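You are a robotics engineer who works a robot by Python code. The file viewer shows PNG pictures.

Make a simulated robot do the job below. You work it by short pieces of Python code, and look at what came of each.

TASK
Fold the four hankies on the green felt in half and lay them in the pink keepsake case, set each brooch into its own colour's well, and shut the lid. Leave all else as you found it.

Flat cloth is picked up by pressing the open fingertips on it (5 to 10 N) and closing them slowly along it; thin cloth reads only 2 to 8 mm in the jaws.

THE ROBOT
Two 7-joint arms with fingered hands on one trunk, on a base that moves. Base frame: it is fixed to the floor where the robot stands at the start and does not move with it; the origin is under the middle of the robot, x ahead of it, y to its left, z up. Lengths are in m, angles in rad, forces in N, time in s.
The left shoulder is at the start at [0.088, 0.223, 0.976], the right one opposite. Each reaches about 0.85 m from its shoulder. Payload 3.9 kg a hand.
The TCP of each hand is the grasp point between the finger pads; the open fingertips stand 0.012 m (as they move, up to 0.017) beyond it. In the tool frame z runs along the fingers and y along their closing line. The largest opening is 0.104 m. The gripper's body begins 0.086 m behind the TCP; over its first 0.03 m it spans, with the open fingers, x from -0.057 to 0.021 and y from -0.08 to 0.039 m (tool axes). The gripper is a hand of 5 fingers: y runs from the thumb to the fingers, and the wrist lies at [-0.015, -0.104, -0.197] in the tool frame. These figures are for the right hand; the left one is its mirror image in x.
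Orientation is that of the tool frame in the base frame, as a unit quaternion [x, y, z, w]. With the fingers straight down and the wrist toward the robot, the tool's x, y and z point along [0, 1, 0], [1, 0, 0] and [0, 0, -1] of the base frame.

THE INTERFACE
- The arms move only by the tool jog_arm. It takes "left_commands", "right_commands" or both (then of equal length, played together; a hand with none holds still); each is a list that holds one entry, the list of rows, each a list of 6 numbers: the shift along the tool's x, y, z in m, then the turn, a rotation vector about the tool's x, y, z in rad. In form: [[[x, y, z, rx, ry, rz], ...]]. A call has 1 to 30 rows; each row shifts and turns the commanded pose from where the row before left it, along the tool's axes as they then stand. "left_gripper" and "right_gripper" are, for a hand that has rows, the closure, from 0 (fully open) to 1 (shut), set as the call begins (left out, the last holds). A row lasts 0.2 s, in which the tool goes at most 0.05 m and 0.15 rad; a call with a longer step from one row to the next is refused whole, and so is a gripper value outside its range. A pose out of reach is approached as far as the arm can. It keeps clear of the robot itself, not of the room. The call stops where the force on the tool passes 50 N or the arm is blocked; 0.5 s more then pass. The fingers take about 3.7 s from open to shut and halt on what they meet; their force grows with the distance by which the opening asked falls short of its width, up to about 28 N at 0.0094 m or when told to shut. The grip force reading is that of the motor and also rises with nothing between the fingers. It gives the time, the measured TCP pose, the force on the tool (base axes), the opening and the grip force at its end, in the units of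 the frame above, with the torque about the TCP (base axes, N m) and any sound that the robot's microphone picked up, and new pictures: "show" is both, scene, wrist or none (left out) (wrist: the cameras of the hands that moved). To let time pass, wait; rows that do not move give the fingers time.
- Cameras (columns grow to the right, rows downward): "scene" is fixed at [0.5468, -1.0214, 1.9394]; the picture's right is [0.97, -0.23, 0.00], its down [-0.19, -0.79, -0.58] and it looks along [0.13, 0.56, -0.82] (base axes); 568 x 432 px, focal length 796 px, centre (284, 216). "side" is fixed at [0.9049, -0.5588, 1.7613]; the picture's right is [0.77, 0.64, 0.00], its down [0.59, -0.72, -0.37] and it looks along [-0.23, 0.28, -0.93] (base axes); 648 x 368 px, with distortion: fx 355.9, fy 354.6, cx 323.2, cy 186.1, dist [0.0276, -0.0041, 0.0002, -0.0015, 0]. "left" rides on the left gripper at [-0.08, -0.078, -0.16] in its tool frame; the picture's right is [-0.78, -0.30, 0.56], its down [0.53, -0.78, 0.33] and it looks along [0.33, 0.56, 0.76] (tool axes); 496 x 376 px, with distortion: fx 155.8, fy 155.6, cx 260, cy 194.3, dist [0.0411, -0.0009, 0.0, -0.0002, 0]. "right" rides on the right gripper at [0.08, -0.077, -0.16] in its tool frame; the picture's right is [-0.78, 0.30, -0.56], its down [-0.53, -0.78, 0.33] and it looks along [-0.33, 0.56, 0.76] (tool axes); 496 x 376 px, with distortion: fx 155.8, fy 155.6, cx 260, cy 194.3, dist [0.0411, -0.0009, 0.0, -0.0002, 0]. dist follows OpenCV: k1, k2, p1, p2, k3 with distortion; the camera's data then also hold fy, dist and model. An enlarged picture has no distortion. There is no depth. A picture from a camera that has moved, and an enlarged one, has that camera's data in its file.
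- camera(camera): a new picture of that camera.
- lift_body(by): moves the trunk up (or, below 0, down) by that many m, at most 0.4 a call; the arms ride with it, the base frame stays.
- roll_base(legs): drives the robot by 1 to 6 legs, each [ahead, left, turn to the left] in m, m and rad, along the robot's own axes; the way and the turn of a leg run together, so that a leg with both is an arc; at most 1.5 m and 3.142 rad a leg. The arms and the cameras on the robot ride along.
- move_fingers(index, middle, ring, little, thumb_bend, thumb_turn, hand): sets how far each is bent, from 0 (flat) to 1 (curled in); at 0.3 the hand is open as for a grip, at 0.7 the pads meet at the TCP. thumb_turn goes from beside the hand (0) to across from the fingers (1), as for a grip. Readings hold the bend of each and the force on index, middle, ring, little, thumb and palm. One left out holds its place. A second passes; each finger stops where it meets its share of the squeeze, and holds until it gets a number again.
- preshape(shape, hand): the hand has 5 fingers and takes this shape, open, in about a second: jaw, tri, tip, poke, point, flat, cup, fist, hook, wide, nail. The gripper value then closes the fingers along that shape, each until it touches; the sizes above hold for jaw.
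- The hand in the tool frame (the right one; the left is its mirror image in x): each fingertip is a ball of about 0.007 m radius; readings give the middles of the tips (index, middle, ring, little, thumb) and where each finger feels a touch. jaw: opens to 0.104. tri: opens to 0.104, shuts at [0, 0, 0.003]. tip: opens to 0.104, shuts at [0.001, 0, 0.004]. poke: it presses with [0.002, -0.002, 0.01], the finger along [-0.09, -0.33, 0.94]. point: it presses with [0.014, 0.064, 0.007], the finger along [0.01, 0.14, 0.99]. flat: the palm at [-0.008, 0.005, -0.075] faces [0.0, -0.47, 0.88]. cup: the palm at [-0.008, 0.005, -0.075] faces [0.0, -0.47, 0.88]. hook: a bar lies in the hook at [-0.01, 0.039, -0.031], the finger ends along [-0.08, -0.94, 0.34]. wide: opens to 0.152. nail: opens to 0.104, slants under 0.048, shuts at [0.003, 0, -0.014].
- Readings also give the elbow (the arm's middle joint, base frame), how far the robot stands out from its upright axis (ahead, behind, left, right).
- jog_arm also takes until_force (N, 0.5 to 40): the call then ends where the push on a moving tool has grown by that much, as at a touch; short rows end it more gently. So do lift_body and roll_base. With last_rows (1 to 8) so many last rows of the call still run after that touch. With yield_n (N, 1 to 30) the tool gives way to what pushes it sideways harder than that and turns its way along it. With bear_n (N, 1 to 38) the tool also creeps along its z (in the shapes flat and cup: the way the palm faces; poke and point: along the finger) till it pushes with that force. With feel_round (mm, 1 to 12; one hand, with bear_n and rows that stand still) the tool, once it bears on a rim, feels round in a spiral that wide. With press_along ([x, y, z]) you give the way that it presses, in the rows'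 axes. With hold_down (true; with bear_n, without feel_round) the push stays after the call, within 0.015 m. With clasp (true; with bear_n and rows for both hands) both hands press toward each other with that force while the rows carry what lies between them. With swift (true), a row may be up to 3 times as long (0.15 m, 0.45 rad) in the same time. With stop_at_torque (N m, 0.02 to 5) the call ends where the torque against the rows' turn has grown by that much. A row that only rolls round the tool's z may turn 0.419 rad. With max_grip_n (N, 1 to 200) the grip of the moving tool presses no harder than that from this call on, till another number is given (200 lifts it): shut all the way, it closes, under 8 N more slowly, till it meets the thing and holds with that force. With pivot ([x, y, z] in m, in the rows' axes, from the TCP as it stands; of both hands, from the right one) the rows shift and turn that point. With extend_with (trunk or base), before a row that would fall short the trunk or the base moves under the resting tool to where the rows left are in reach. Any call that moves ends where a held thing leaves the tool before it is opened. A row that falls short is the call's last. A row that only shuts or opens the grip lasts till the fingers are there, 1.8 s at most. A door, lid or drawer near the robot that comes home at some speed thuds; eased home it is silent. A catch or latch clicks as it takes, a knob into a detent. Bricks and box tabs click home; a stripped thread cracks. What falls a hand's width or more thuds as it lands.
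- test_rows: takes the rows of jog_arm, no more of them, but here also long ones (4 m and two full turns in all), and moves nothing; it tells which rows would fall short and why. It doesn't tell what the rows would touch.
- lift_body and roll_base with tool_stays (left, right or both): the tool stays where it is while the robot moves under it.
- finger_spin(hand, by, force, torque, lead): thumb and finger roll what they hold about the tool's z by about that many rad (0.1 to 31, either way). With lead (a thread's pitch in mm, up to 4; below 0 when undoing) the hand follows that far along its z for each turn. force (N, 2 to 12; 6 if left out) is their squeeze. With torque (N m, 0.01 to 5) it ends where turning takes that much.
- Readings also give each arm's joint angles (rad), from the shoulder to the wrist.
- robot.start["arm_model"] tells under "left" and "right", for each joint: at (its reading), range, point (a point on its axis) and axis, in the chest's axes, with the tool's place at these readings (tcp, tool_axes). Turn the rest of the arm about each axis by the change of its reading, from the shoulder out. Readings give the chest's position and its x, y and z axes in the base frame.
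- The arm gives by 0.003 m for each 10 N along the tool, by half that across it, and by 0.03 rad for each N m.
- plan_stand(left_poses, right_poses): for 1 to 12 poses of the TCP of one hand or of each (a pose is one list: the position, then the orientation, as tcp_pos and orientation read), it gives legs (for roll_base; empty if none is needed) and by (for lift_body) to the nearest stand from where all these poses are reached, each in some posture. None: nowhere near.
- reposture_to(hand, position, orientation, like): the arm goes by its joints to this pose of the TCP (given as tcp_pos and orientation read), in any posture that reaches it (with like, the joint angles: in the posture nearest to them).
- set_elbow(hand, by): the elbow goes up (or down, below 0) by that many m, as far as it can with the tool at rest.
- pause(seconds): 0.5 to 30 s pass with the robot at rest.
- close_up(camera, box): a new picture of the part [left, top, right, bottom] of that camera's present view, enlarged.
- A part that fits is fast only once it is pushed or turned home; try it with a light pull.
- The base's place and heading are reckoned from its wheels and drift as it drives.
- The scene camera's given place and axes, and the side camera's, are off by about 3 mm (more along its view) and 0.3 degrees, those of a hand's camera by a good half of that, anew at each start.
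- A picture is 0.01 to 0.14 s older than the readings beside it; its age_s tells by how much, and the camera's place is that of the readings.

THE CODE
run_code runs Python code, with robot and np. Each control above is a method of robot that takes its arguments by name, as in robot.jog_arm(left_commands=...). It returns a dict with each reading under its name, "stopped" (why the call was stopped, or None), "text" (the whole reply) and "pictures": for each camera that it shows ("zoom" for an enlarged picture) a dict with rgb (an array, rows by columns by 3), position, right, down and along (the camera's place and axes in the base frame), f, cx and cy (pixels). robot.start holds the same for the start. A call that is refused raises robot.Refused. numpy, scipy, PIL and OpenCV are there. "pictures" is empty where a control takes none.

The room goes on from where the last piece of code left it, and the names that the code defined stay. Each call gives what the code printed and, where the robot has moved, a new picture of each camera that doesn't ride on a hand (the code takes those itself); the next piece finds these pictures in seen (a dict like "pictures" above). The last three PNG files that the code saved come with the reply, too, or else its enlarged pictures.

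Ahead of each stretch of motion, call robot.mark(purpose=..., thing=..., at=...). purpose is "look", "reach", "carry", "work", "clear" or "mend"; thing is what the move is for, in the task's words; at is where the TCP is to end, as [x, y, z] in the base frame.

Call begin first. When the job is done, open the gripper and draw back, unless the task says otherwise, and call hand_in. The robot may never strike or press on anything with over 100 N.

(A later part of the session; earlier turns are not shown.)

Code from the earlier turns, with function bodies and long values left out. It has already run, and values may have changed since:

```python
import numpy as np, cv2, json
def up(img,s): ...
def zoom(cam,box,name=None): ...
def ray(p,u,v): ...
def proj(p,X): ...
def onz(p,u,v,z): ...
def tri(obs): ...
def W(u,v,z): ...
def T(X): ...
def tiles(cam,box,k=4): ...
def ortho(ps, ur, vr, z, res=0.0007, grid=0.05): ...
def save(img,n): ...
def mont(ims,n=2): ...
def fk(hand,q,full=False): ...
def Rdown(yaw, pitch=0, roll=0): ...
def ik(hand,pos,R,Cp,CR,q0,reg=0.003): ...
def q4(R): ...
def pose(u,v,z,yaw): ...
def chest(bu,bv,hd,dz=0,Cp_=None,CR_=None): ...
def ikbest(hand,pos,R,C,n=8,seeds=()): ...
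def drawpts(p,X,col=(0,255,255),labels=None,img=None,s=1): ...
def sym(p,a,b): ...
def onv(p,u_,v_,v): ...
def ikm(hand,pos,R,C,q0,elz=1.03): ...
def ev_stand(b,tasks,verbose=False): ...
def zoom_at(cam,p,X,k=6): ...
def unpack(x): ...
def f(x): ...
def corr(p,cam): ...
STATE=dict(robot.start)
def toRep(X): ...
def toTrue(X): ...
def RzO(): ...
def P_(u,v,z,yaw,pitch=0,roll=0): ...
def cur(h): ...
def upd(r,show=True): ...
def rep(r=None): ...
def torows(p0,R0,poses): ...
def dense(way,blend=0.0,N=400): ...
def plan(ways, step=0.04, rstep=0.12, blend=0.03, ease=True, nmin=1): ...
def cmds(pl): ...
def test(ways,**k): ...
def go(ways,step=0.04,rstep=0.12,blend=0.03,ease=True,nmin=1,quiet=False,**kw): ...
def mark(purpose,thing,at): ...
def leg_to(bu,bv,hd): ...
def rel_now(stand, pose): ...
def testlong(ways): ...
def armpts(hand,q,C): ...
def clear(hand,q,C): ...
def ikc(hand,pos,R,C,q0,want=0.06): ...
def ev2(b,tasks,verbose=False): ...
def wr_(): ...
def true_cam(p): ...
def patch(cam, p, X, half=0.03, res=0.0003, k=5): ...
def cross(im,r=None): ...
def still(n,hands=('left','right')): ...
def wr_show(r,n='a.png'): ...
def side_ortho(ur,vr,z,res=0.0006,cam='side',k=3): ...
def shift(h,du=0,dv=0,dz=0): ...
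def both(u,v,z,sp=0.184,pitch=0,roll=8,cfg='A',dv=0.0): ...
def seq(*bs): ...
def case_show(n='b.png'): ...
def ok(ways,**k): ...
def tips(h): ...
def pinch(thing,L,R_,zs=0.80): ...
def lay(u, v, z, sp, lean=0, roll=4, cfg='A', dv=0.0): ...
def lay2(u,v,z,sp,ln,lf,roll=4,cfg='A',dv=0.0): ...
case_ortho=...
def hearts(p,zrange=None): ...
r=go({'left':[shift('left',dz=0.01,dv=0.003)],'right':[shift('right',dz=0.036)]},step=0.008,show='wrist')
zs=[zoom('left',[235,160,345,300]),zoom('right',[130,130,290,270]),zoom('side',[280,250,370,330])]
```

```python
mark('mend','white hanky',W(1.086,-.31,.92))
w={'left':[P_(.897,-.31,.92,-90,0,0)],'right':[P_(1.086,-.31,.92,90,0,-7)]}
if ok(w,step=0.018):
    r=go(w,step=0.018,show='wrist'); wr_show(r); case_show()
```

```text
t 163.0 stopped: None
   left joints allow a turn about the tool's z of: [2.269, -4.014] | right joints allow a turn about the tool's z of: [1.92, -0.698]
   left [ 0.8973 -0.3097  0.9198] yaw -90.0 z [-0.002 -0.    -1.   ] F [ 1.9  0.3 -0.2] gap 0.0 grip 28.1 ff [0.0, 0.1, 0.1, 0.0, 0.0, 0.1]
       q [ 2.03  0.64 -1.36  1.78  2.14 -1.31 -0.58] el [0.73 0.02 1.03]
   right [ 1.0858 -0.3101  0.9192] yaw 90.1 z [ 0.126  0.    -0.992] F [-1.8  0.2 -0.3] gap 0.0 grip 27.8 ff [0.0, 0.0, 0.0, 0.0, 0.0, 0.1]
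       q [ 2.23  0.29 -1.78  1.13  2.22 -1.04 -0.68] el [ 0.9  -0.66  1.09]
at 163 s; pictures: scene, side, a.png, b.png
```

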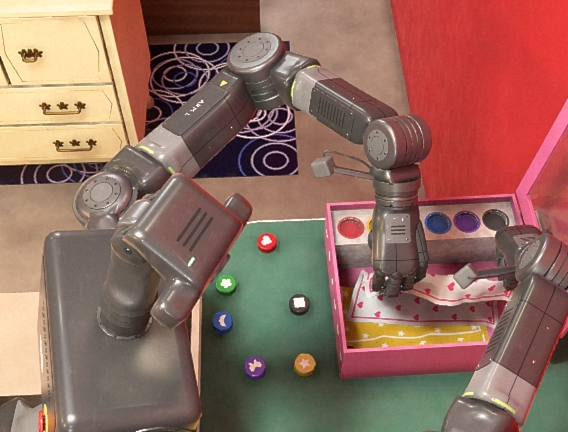

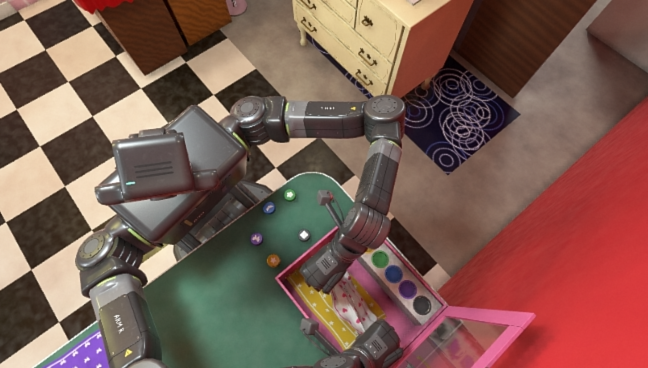

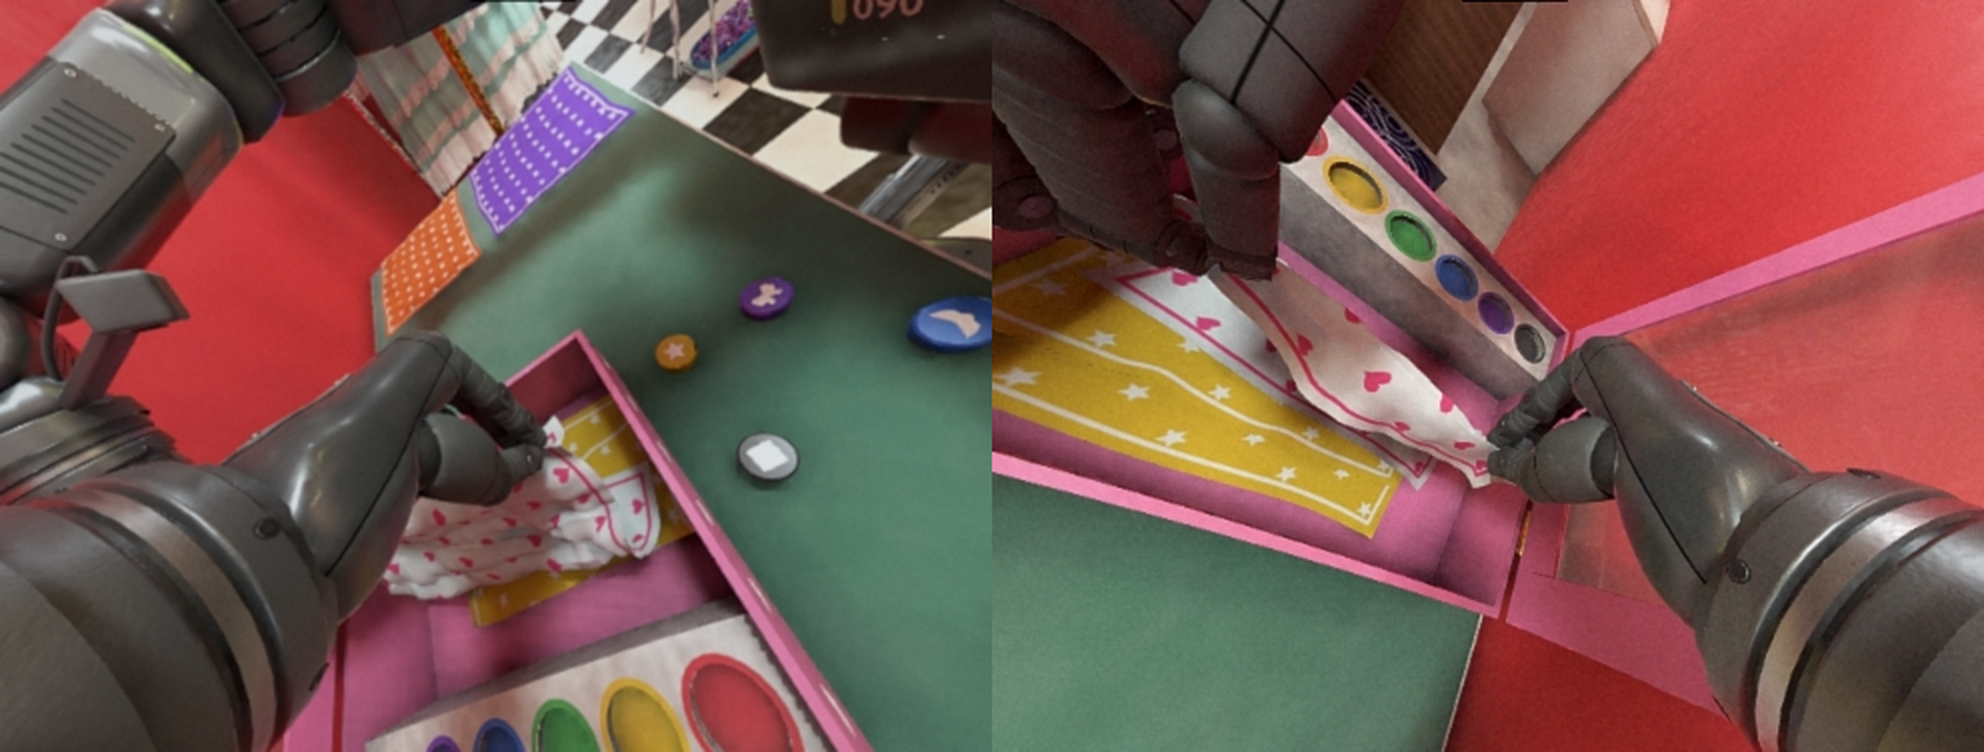

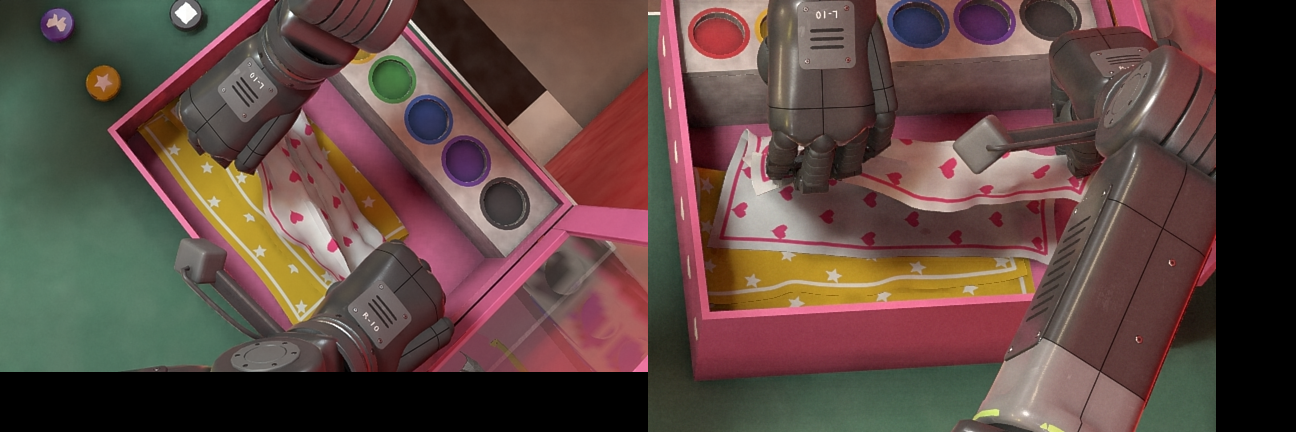

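```python
import inspect
save(mont([robot.camera(camera='scene')['pictures']['scene']['rgb'],robot.camera(camera='side')['pictures']['side']['rgb']]),'c.png')
case_show()
l,r_=wr_(); up(np.hstack([l['rgb'],r_['rgb']]),2).save('a.png')
print({k:v for k,v in STATE.items() if k!='text'})
```

```text
'down': array([-0.1863, -0.7939, -0.5789]), 'along': array([ 0.1322,  0.5635, -0.8154]), 'f': 796.0, 'cx': 284.0, 'cy': 216.0, 'age_s': 0.029, 'rgb': array([[[255, 236, 179],
        [251, 219, 161],
        [253, 214, 157],
        ...,
        [233,  57,  56],
        [233,  57,  57],
        [230,  55,  52]],

       [[255, 223, 166],
        [253, 217, 161],
        [253, 214, 157],
        ...,
        [235,  57,  56],
        [234,  57,  57],
        [234,  57,  57]],

       [[253, 217, 161],
        [252, 214, 157],
        [253, 213, 155],
        ...,
        [235,  58,  56],
        [233,  55,  56],
        [231,  55,  56]],

       ...,

       [[ 47,  40,  34],
        [ 50,  42,  38],
        [ 52,  44,  40],
        ...,
        [255, 180, 187],
        [255, 228, 223],
        [255, 233, 222]],

       [[ 48,  40,  35],
        [ 49,  40,  35],
        [ 49,  39,  36],
        ...,
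        [224, 137, 147],
        [255, 224, 222],
        [255, 235, 224]],

       [[ 48,  43,  36],
        [ 47,  40,  33],
        [ 47,  40,  35],
        ...,
        [209, 115, 126],
        [255, 214, 215],
        [255, 234, 225]]], shape=(432, 568, 3), dtype=uint8)}, 'right': {'position': array([ 0.226 , -0.3123,  1.0594]), 'right': array([ 0.2991, -0.775 ,  0.5566]), 'down': array([-0.7768, -0.5366, -0.3298]), 'along': array([ 0.5542, -0.3337, -0.7625]), 'f': 155.8, 'cx': 260.0, 'cy': 194.3, 'fy': 155.6, 'dist': array([ 0.0411, -0.0009,  0.    , -0.0002,  0.    ]), 'model': 'radial', 'age_s': 0.03, 'rgb': array([[[131, 105,  94],
        [132, 103,  94],
        [135, 108,  99],
        ...,
        [231,  99,  95],
        [231,  98,  97],
        [236, 101, 103]],

       [[130, 105,  92],
        [134, 108,  97],
        [135, 110,  97],
        ...,
        [233, 100,  98],
        [234, 100,  98],
        [236, 101,  99]],

       [[127,  99,  87],
        [132, 105,  94],
        [133, 108,  95],
        ...,
        [233,  98,  98],
        [234,  99,  98],
        [238, 101, 100]],

       ...,

       [[131, 126, 116],
        [126, 122, 113],
        [130, 124, 115],
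        ...,
        [ 76,  58,  48],
        [ 79,  62,  52],
        [ 79,  63,  52]],

       [[132, 126, 116],
        [128, 122, 114],
        [128, 122, 114],
        ...,
        [ 77,  60,  49],
        [ 79,  62,  53],
        [ 78,  61,  50]],

       [[129, 124, 112],
        [130, 125, 118],
        [129, 124, 117],
        ...,
        [ 78,  61,  48],
        [ 79,  64,  52],
        [ 79,  61,  49]]], shape=(376, 496, 3), dtype=uint8)}, 'left': {'position': array([ 0.4277, -0.1673,  1.2481]), 'right': array([-0.2967, -0.7766, -0.5558]), 'down': array([-0.7783,  0.5339, -0.3305]), 'along': array([ 0.5533,  0.3345, -0.7628]), 'f': 155.8, 'cx': 260.0, 'cy': 194.3, 'fy': 155.6, 'dist': array([ 0.0411, -0.0009,  0.    , -0.0002,  0.    ]), 'model': 'radial', 'age_s': 0.015, 'rgb': array([[[194,  69,  72],
        [194,  68,  72],
        [192,  66,  69],
        ...,
        [221, 218, 216],
        [221, 216, 215],
        [219, 215, 214]],

       [[192,  69,  70],
        [193,  68,  71],
        [191,  66,  70],
        ...,
        [219, 215, 213],
        [220, 213, 212],
        [218, 210, 211]],

       [[193,  67,  69],
        [194,  68,  71],
        [192,  66,  69],
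        ...,
        [223, 212, 213],
        [223, 208, 209],
        [222, 204, 207]],

       ...,

       [[ 69,  49,  44],
        [ 68,  49,  45],
        [ 68,  50,  46],
        ...,
        [119, 110,  97],
        [125, 117, 103],
        [123, 118, 102]],

       [[ 70,  51,  47],
        [ 69,  51,  47],
        [ 68,  50,  46],
        ...,
        [ 99,  87,  76],
        [119, 109,  96],
        [126, 118, 104]],

       [[ 70,  52,  48],
        [ 70,  52,  48],
        [ 67,  48,  46],
        ...,
        [ 73,  60,  52],
        [ 97,  85,  73],
        [116, 106,  93]]], shape=(376, 496, 3), dtype=uint8)}, 'side': {'position': array([ 0.9049, -0.5588,  1.7613]), 'right': array([0.769 , 0.6392, 0.    ]), 'down': array([ 0.5948, -0.7155, -0.3664]), 'along': array([-0.2342,  0.2818, -0.9305]), 'f': 355.9, 'cx': 323.2, 'cy': 186.1, 'fy': 354.6, 'dist': array([ 0.0276, -0.0041,  0.0002, -0.0015,  0.    ]), 'model': 'radial', 'age_s': 0.037, 'rgb': array([[[162, 123, 115],
        [160, 119, 111],
        [163, 120, 111],
        ...,
        [115,  80,  70],
        [117,  82,  73],
        [117,  82,  73]],

       [[159, 124, 114],
        [160, 125, 113],
        [168, 132, 118],
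        ...,
        [115,  80,  70],
        [116,  81,  71],
        [117,  82,  73]],

       [[156, 125, 110],
        [161, 131, 114],
        [190, 163, 143],
        ...,
        [115,  79,  70],
        [116,  81,  71],
        [118,  84,  74]],

       ...,

       [[242, 222, 199],
        [242, 222, 198],
        [242, 221, 197],
        ...,
        [228,  63,  66],
        [228,  63,  65],
        [228,  63,  65]],

       [[239, 219, 195],
        [241, 221, 197],
        [241, 220, 197],
        ...,
        [228,  63,  66],
        [228,  63,  65],
        [228,  62,  65]],

       [[239, 218, 194],
        [240, 219, 195],
        [240, 219, 196],
        ...,
        [227,  63,  65],
        [228,  63,  65],
        [227,  62,  64]]], shape=(368, 648, 3), dtype=uint8)}}, 'arm_model': {'left': {'at': [2.54713, 0.02705, -1.44775, 1.29119, 1.5879, -1.70362, 1.27008], 'range': [[-1.15192, 2.96706], [-0.40143, 2.56563], [-2.56563, 2.56563], [0.03491, 2.51327], [-2.86234, 2.86234], [-2.00713, 2.00713], [-3.00197, 3.00197]], 'point': [[0.0386, 0.1557, 0.0], [0.0387, 0.2252, -0.0001], [0.0936, 0.228, 0.0813], [0.22, 0.2147, 0.2732], [0.238, 0.1293, 0.3194], [0.2525, -0.0652, 0.3849], [0.2964, -0.0653, 0.3517]], 'axis': [[-0.0006, -1.0, 0.0022], [-0.8292, 0.0017, 0.559], [-0.5588, -0.0284, -0.8288], [0.8247, -0.1244, -0.5518], [-0.0702, 0.9454, -0.3181], [-0.5753, -0.2989, -0.7614], [-0.7984, 0.0031, 0.6021]], 'slides': [False, False, False, False, False, False, False], 'tcp': [0.4072, -0.0809, 0.224], 'tool_axes': [[0.0008, 1.0, -0.0041], [0.9614, 0.0003, 0.2753], [0.2753, -0.0042, -0.9614]]}, 'right': {'at': [-0.07261, 1.14127, 1.29085, 2.47907, 1.62508, -1.90573, 0.51854], 'range': [[-1.15192, 2.96706], [-0.40143, 2.56563], [-2.56563, 2.56563], [0.03491, 2.51327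], [-2.86234, 2.86234], [-2.00713, 2.00713], [-3.00197, 3.00197]], 'point': [[0.0384, -0.1513, 0.0007], [0.0384, -0.2209, 0.0008], [0.0354, -0.3103, -0.0398], [0.0353, -0.527, -0.1175], [0.0626, -0.4987, -0.0269], [0.1102, -0.4016, 0.148], [0.1541, -0.4018, 0.1149]], 'axis': [[-0.0006, -1.0, 0.0022], [-0.9975, 0.0008, 0.0712], [-0.0302, -0.9101, -0.4134], [-0.9408, -0.1138, 0.3193], [0.2315, 0.4724, 0.8505], [0.2983, -0.8665, 0.4001], [0.7985, -0.0031, -0.602]], 'slides': [False, False, False, False, False, False, False], 'tcp': [0.2649, -0.3874, -0.0129], 'tool_axes': [[0.0001, 1.0, -0.005], [0.9613, 0.0013, 0.2754], [0.2754, -0.0049, -0.9613]]}}, "left joints allow a turn about the tool's z of": [2.269, -4.014], "right joints allow a turn about the tool's z of": [1.92, -0.698], 'left_mean force': [0.06, 0.08, -0.22], 'right_mean force': [0.27, -0.7, 3.06], 'right_touch': [None, None, None, None, [0.0028, -0.0261, 0.012]], 'right hand out of reach, approached as far as the arm can': 'row 1 (row 1: joint 4 at its end (1 is at the shoulder); short by 0.009 m and 0.0 rad)', 'stopped in row 5 (left hand)': "the force on the tool changed by as much as was asked; the commanded pose now lies on the row's line, as far along as the tool got", 'stopped in row 8 (left hand)': "the force on the tool changed by as much as was asked; the commanded pose now lies on the row's line, as far along as the tool got", 'left_touch': [None, [0.0121, 0.0572, -0.0334], None, None, None], 'stopped in row 2 (left hand)': "the force on the tool changed by as much as was asked; the commanded pose now lies on the row's line, as far along as the tool got"}
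at 163 s; pictures: c.png, b.png, a.png
```

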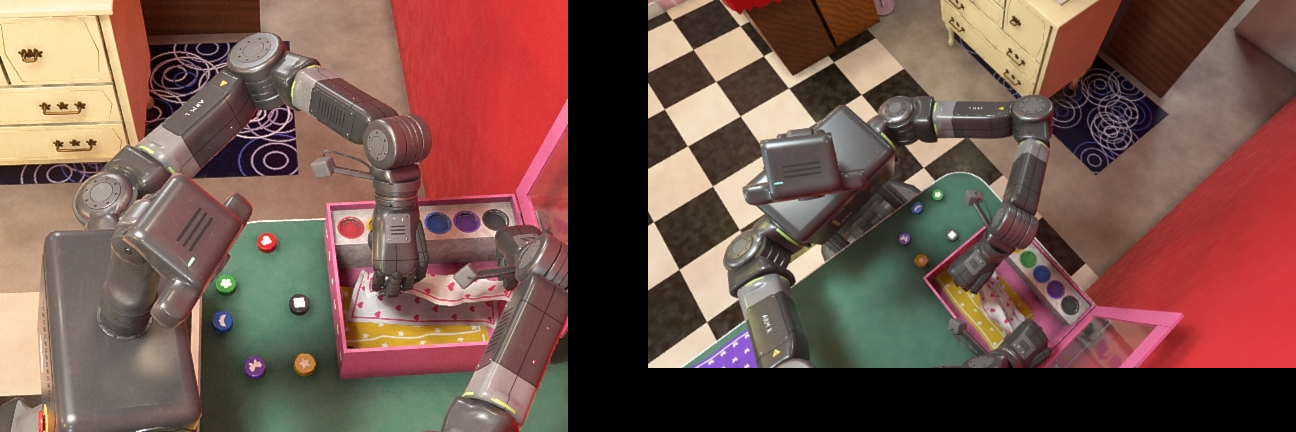

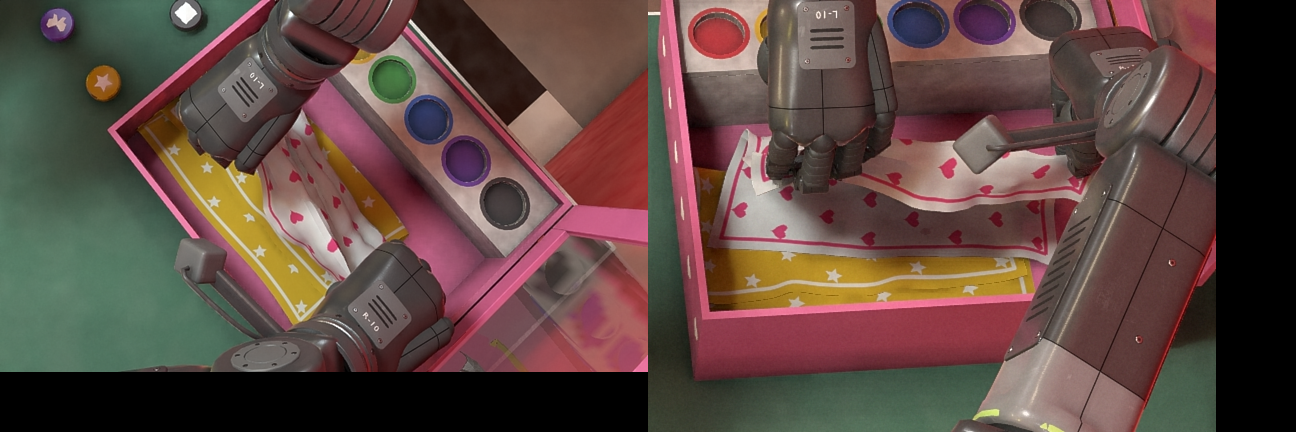

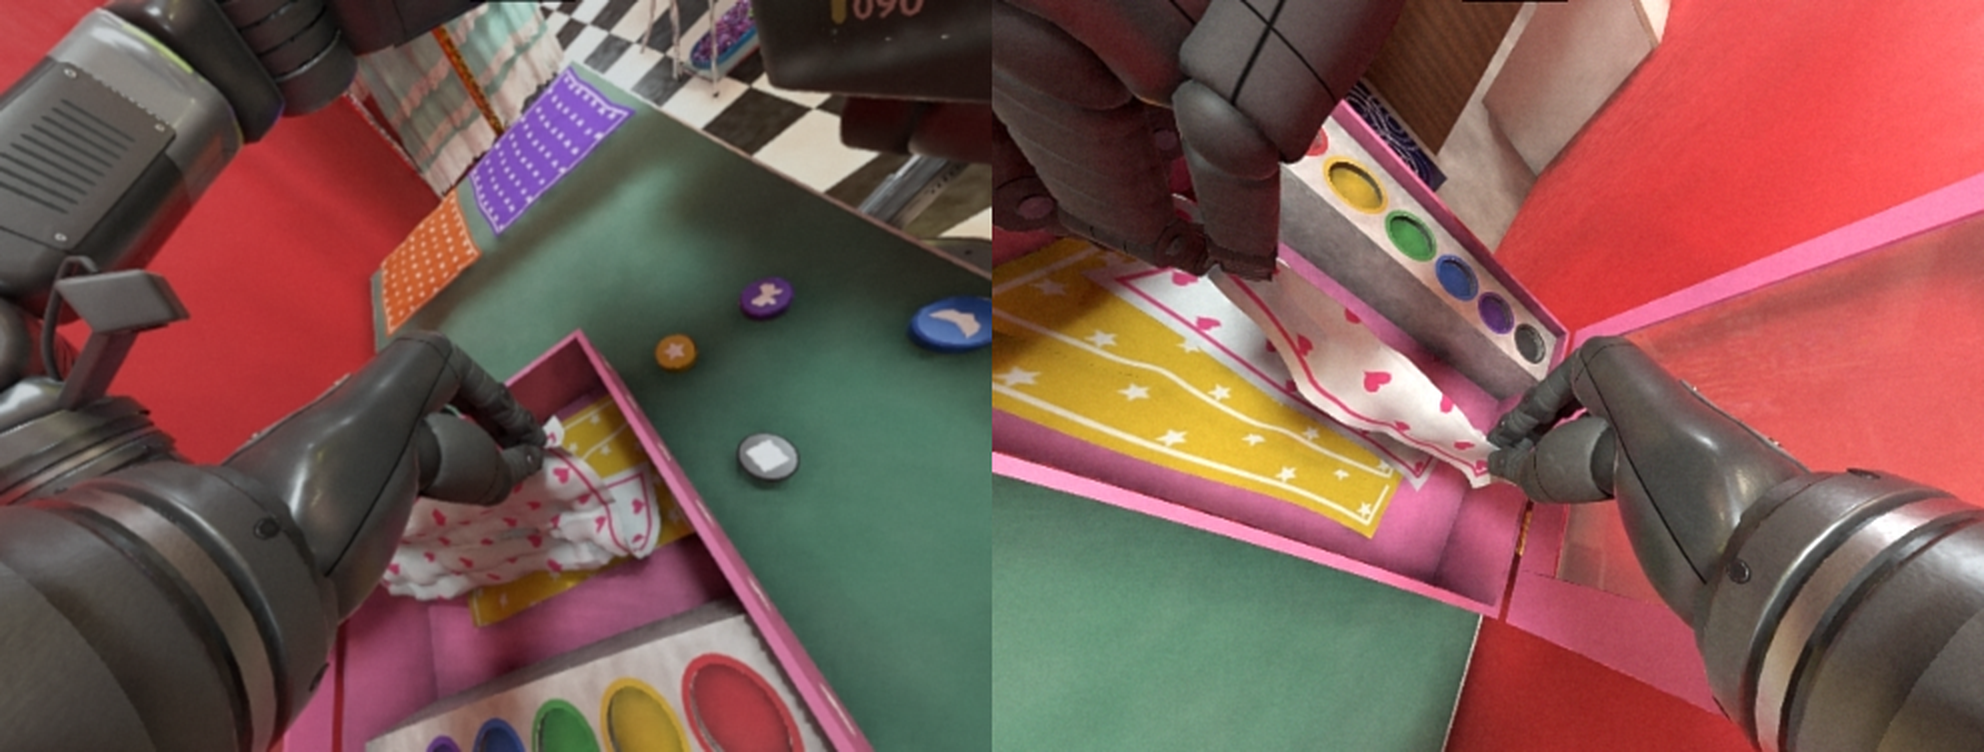

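```python
case_ortho(0.793,'c.png')
ps=[true_cam(x) for x in tiles('right',[40,110,330,310],3)]
im=ortho(ps,(0.82,1.16),(-0.42,-0.18),0.792,0.0004)
ps=[true_cam(x) for x in tiles('left',[180,160,370,330],3)]
im2=ortho(ps,(0.82,1.16),(-0.42,-0.18),0.792,0.0004)
save(np.hstack([im,im2]),'b.png')
for h in ('left','right'): print(h,T(toTrue(cur(h)[0])),STATE[h+'_opening'] if h+'_opening' in STATE else None)
print([k for k in STATE if k not in ('text',)])
```

```text
left [ 0.8973 -0.3097  0.9198] None
right [ 1.0858 -0.3101  0.9192] None
['stopped', 'clock', 'left_tcp_pos', 'left_orientation', 'left_ft_force', 'left_wrist_torque', 'left_finger_gap', 'left_grip_force', 'left_shape', 'left_bend', 'left_finger forces', 'left_fingertips', 'left_joint angles', 'left_elbow', 'right_tcp_pos', 'right_orientation', 'right_ft_force', 'right_wrist_torque', 'right_finger_gap', 'right_grip_force', 'right_shape', 'right_bend', 'right_finger forces', 'right_fingertips', 'right_joint angles', 'right_elbow', 'trunk travel left (down, up)', 'robot x, y, heading', 'stands out', 'chest position', 'chest axes', 'pictures', 'arm_model', "left joints allow a turn about the tool's z of", "right joints allow a turn about the tool's z of", 'left_mean force', 'right_mean force', 'right_touch', 'right hand out of reach, approached as far as the arm can', 'stopped in row 5 (left hand)', 'stopped in row 8 (left hand)', 'left_touch', 'stopped in row 2 (left hand)']
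at 163 s; pictures: c.png, b.png
```

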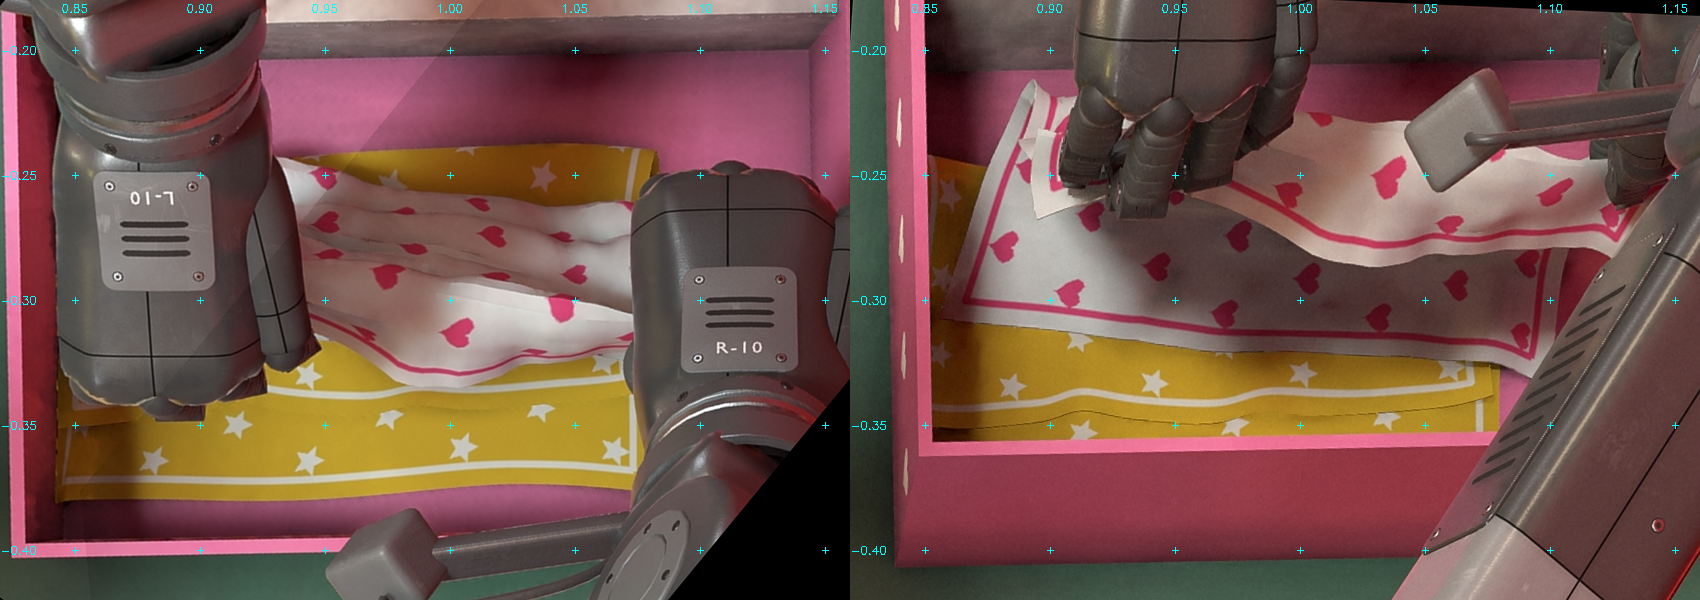

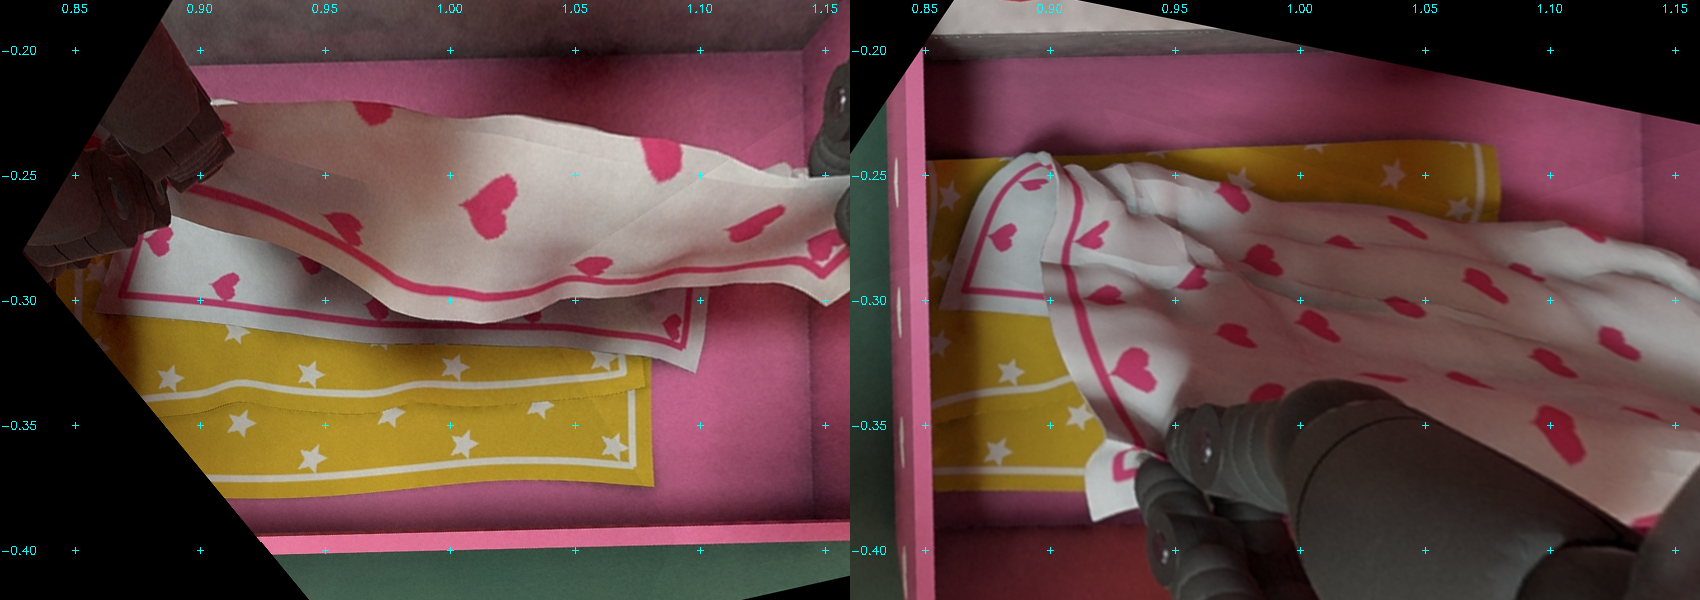

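```python
def hold(u,v,z,sp=0.187,lean=0,roll=7,dv=0.0,dz=0.0,lf=None):
    lf=lean if lf is None else lf
    return {'left':P_(u,v,z,-90,-lean,0),'right':P_(u+sp,v+dv,z+dz,90,lf,-roll)}
w=seq(hold(0.897,-0.305,0.97),hold(0.897,-0.345,1.035))
if ok(w,step=0.02):
    mark('mend','white hanky',toTrue(w['right'][-1][0]))
    r=go(w,step=0.02,show='wrist'); wr_show(r); case_show()
```

```text
t 165.2 stopped: None
   left joints allow a turn about the tool's z of: [1.047, -3.491] | right joints allow a turn about the tool's z of: [1.92, -0.349]
   left [ 0.8963 -0.3451  1.0352] yaw -90.0 z [ 0.006  0.001 -1.   ] F [ 2.1 -0.1 -0.3] gap 0.0 grip 28.1 ff [0.1, 0.0, 0.0, 0.0, 0.0, 0.1]
       q [ 2.23  0.47 -1.28  1.55  2.26 -1.46 -0.5 ] el [ 0.75 -0.02  1.1 ]
   right [ 1.0845 -0.3448  1.0356] yaw 90.1 z [ 0.124 -0.    -0.992] F [-1.5  0.2 -0.3] gap 0.0 grip 28.3 ff [0.1, 0.0, 0.0, 0.1, 0.0, 0.0]
       q [ 2.37  0.28 -1.7   0.94  2.29 -1.31 -0.72] el [ 0.88 -0.66  1.14]
at 166 s; pictures: scene, side, a.png, b.png
```

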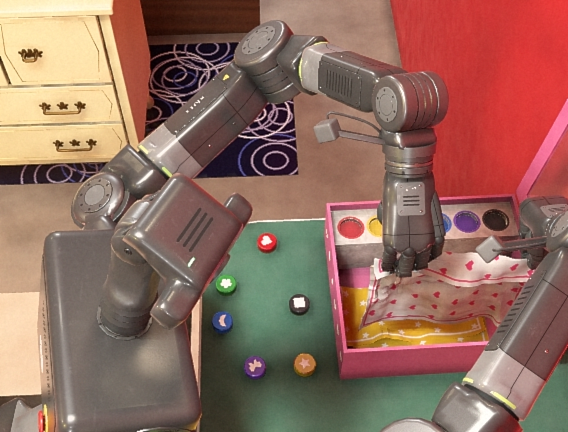

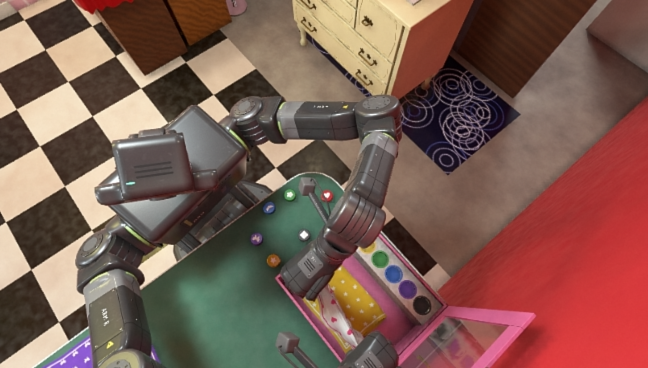

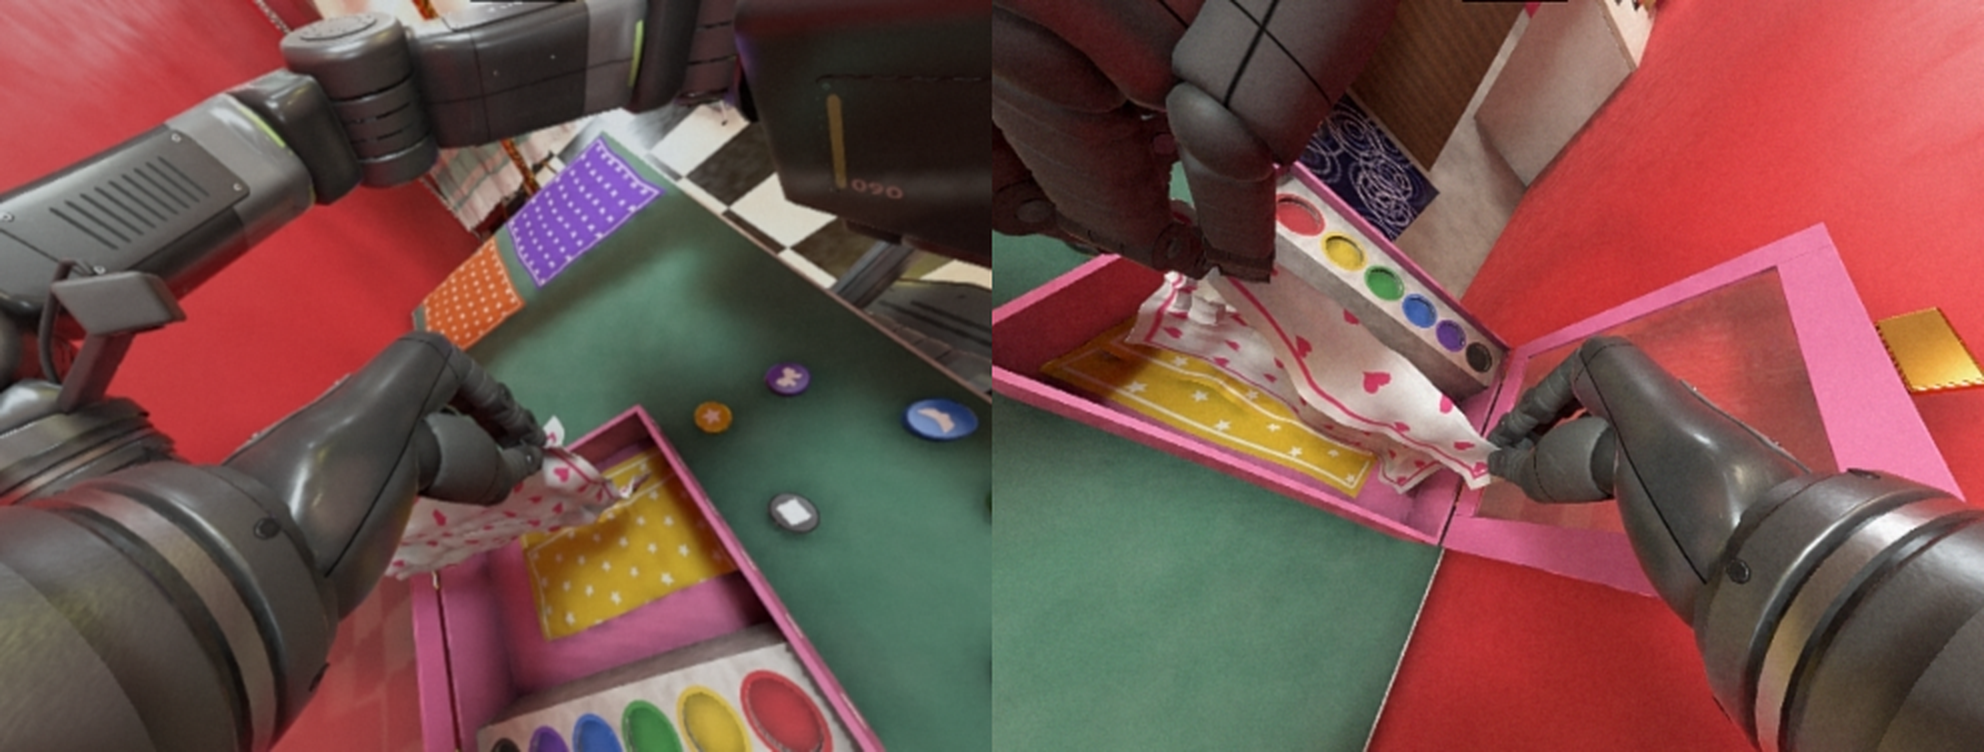

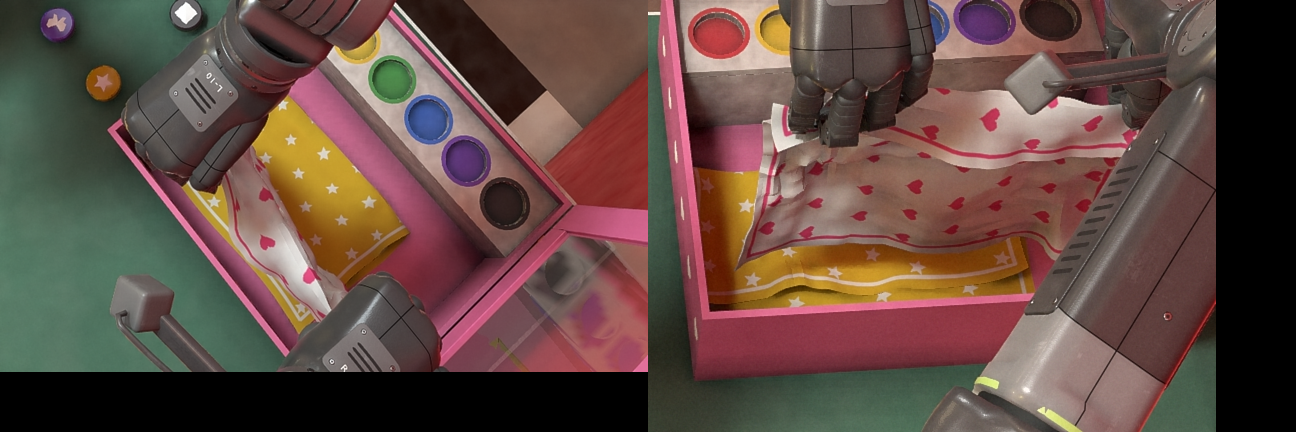

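```python
z1=zoom('scene',[335,235,455,345]); z2=zoom('scene',[430,235,550,345])
save(np.hstack([z1['rgb'],z2['rgb']]),'a.png')
z3=zoom('right',[20,120,180,250]); z4=zoom('right',[120,150,280,280])
save(np.hstack([z3['rgb'],z4['rgb']]),'b.png')
case_ortho(0.793,'c.png')
print(z1['rgb'].shape,z3['rgb'].shape)
```

```text
(432, 568, 3) (375, 496, 3)
at 167 s; pictures: a.png, b.png, c.png
```

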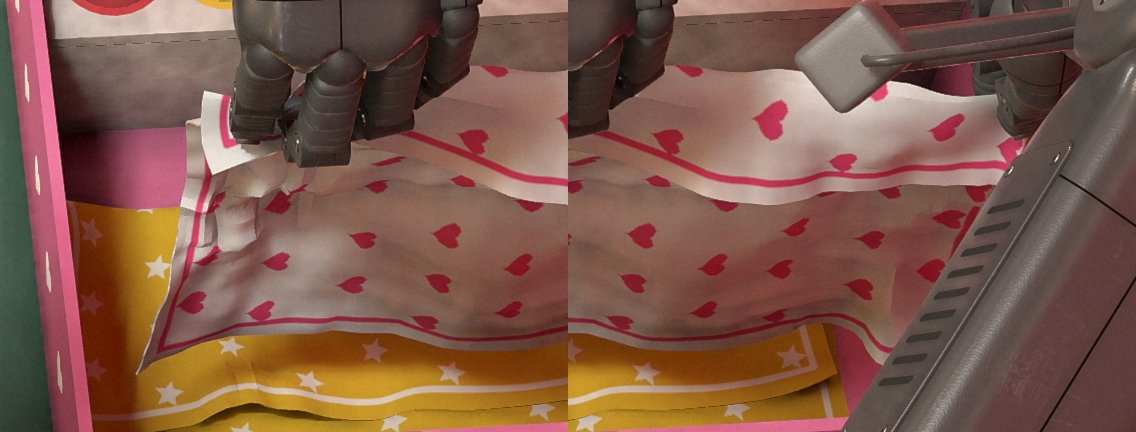

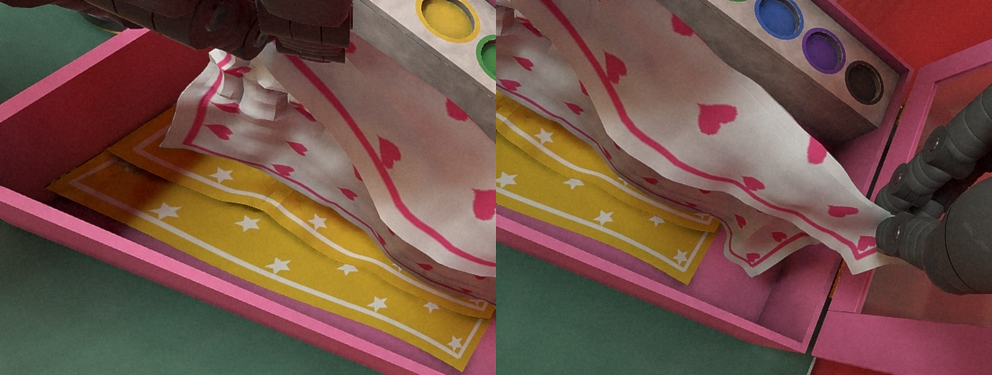

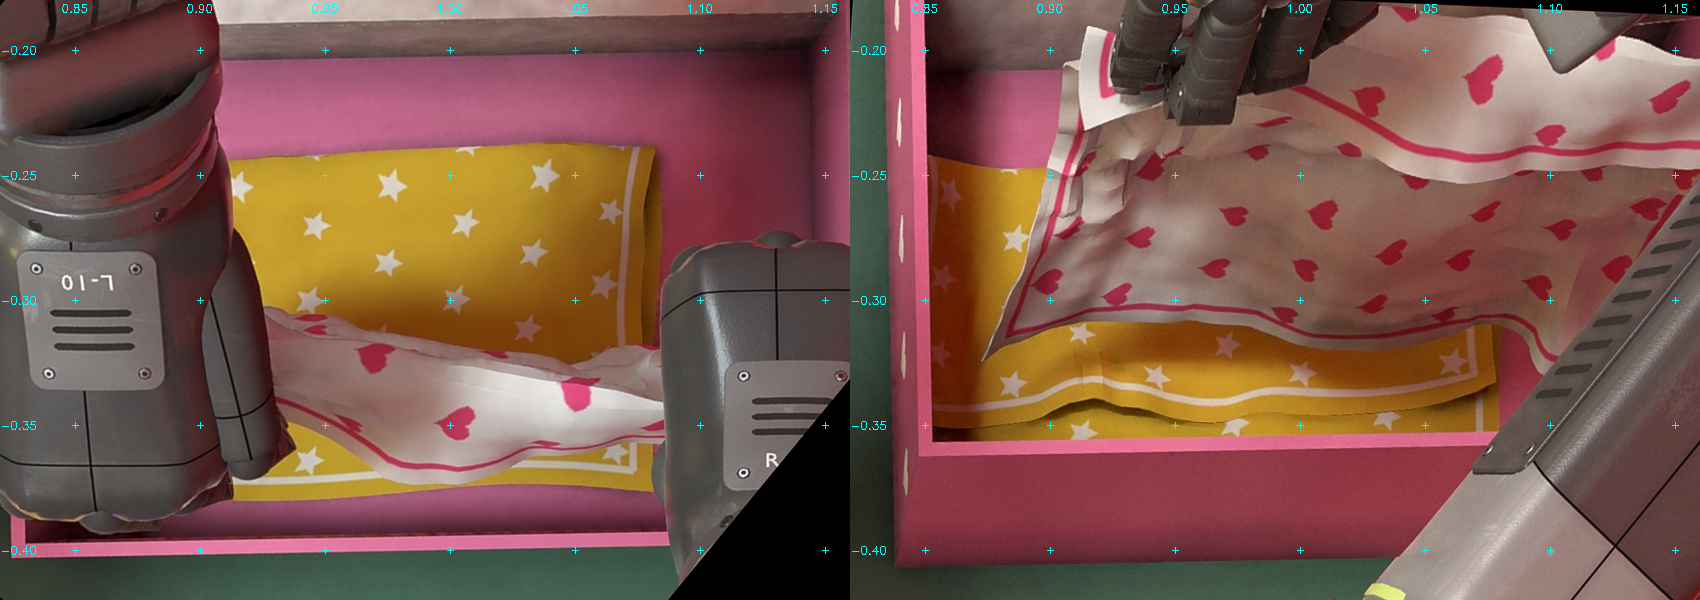

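```python
s1,s2=corr(z1,'scene'),corr(z2,'scene'); h3,h4=true_cam(z3),true_cam(z4)
X,e=tri([(s1,138,377),(h3,160,148)]); print('near bottom',T(X),e)
X,e=tri([(s2,322,368),(h4,254,277)]); print('far bottom~',T(X),e)
X,e=tri([(s1,262,310),(h3,295,148)]); print('heart a',T(X),e)
X,e=tri([(s1,192,302),(h3,222,131)]); print('heart b',T(X),e)
X,e=tri([(s1,427,323),(h3,348,194)]); print('heart c',T(X),e)
X,e=tri([(s2,204,119),(h4,219,119)]); print('flap heart',T(X),e)
X,e=tri([(s2,274,161),(h4,254,183)]); print('flap heart 2',T(X),e)
X,e=tri([(s2,378,128),(h4,345,211)]); print('flap heart 3',T(X),e)
z5=zoom('left',[230,190,350,280]); z6=zoom('right',[200,190,300,265])
save(np.hstack([z5['rgb'],z6['rgb']]),'a.png')
```

```text
near bottom [ 0.8684 -0.3434  0.829 ] [0.5, 0.5]
far bottom~ [ 1.0879 -0.3641  0.8629] [9.8, 9.8]
heart a [ 0.9162 -0.3163  0.8425] [7.1, 7.1]
heart b [ 0.8888 -0.3279  0.86  ] [0.3, 0.3]
heart c [ 0.9635 -0.3479  0.8994] [14.3, 14.3]
flap heart [ 1.0027 -0.3535  1.0285] [0.1, 0.1]
flap heart 2 [ 1.0296 -0.3594  1.0088] [0.1, 0.1]
flap heart 3 [ 1.065  -0.3538  1.0199] [0.8, 0.8]
at 167 s; pictures: a.png
```

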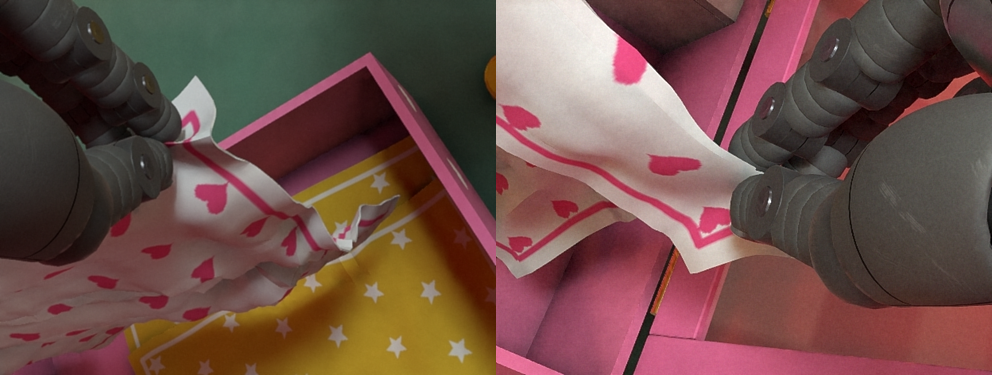

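```python
print(onv(h4,254,277,-0.345),onv(h4,254,277,-0.36),onv(h4,254,277,-0.33))
a=zoom('scene',[355,255,430,325]); b=zoom('right',[65,125,135,185]); c=zoom('left',[270,220,340,275])
save(np.hstack([up(a['rgb'],1.5),up(b['rgb'],1.728)[:648] if False else np.array(up(a['rgb'],1.5))*0]) if False else mont([np.array(up(a['rgb'],1.6)),np.array(up(b['rgb'],1.8)),np.array(up(c['rgb'],1.8))]),'a.png')
```

```text
[ 1.131 -0.345  0.769] [ 1.1033 -0.36    0.8485] [ 1.1586 -0.33    0.6896]
Traceback (most recent call last):
  File "code81", line 3, in <module>
    save(np.hstack([up(a['rgb'],1.5),up(b['rgb'],1.728)[:648] if False else np.array(up(a['rgb'],1.5))*0]) if False else mont([np.array(up(a['rgb'],1.6)),np.array(up(b['rgb'],1.8)),np.array(up(c['rgb'],1.8))]),'a.png')
                                                                                                                                        ~~^^^^^^^^^^^^^^
  File "code1", line 8, in up
    return Image.fromarray(img).resize((img.shape[1]*s,img.shape[0]*s),Image.LANCZOS)
           ~~~~~~~~~~~~~~~~~~~~~~~~~~~^^^^^^^^^^^^^^^^^^^^^^^^^^^^^^^^^^^^^^^^^^^^^^^
TypeError: 'float' object cannot be interpreted as an integer
at 167 s; pictures: 544_zoom.png, 545_zoom.png, 546_zoom.png
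```

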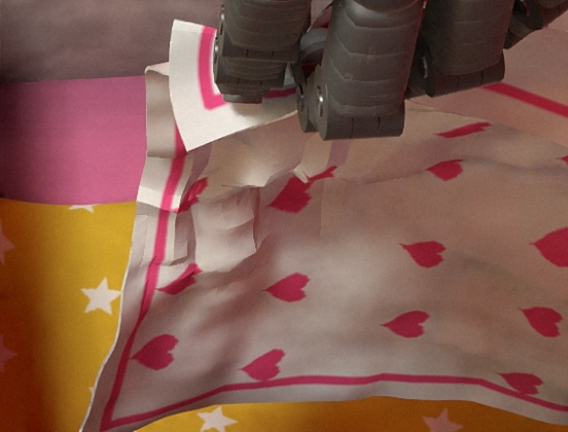

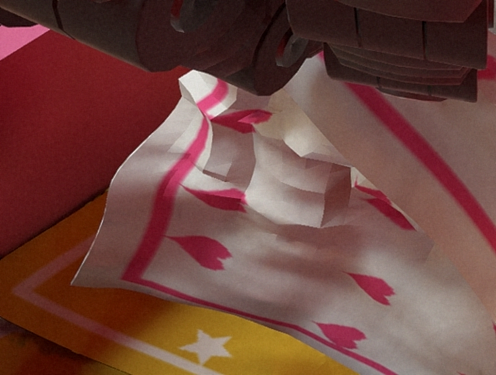

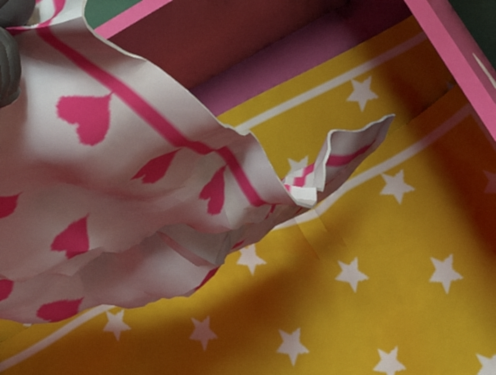

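```python
w=seq(hold(0.895,-0.36,1.005),hold(0.895,-0.355,0.982),hold(0.895,-0.30,0.94),hold(0.895,-0.243,0.897))
if ok(w,step=0.012,blend=0.012):
    mark('work','white hanky',toTrue(w['right'][-1][0]))
    r=go(w,step=0.012,blend=0.012,show='wrist'); wr_show(r); case_show(); case_ortho(0.797)
```

```text
t 171.4 stopped: None
   left joints allow a turn about the tool's z of: [2.269, -4.014] | right joints allow a turn about the tool's z of: [1.396, -0.349]
   left [ 0.8949 -0.2427  0.8965] yaw -90.1 z [-0.006 -0.001 -1.   ] F [ 0.6 -0.2  0.1] gap 0.0 grip 28.6 ff [0.1, 0.0, 0.1, 0.0, 0.0, 0.0]
       q [ 1.96  0.8  -1.34  1.79  2.15 -1.37 -0.73] el [0.7  0.06 1.01]
   right [ 1.0807 -0.2427  0.8957] yaw 90.1 z [ 0.112 -0.001 -0.994] F [-0.3  0.1 -0.3] gap 0.0 grip 27.7 ff [0.0, 0.0, 0.0, 0.0, 0.1, 0.0]
       q [ 2.15  0.11 -1.76  0.97  2.18 -1.02 -0.65] el [ 0.9  -0.6   1.07]
at 171 s; pictures: scene, side, a.png, b.png, c.png
```

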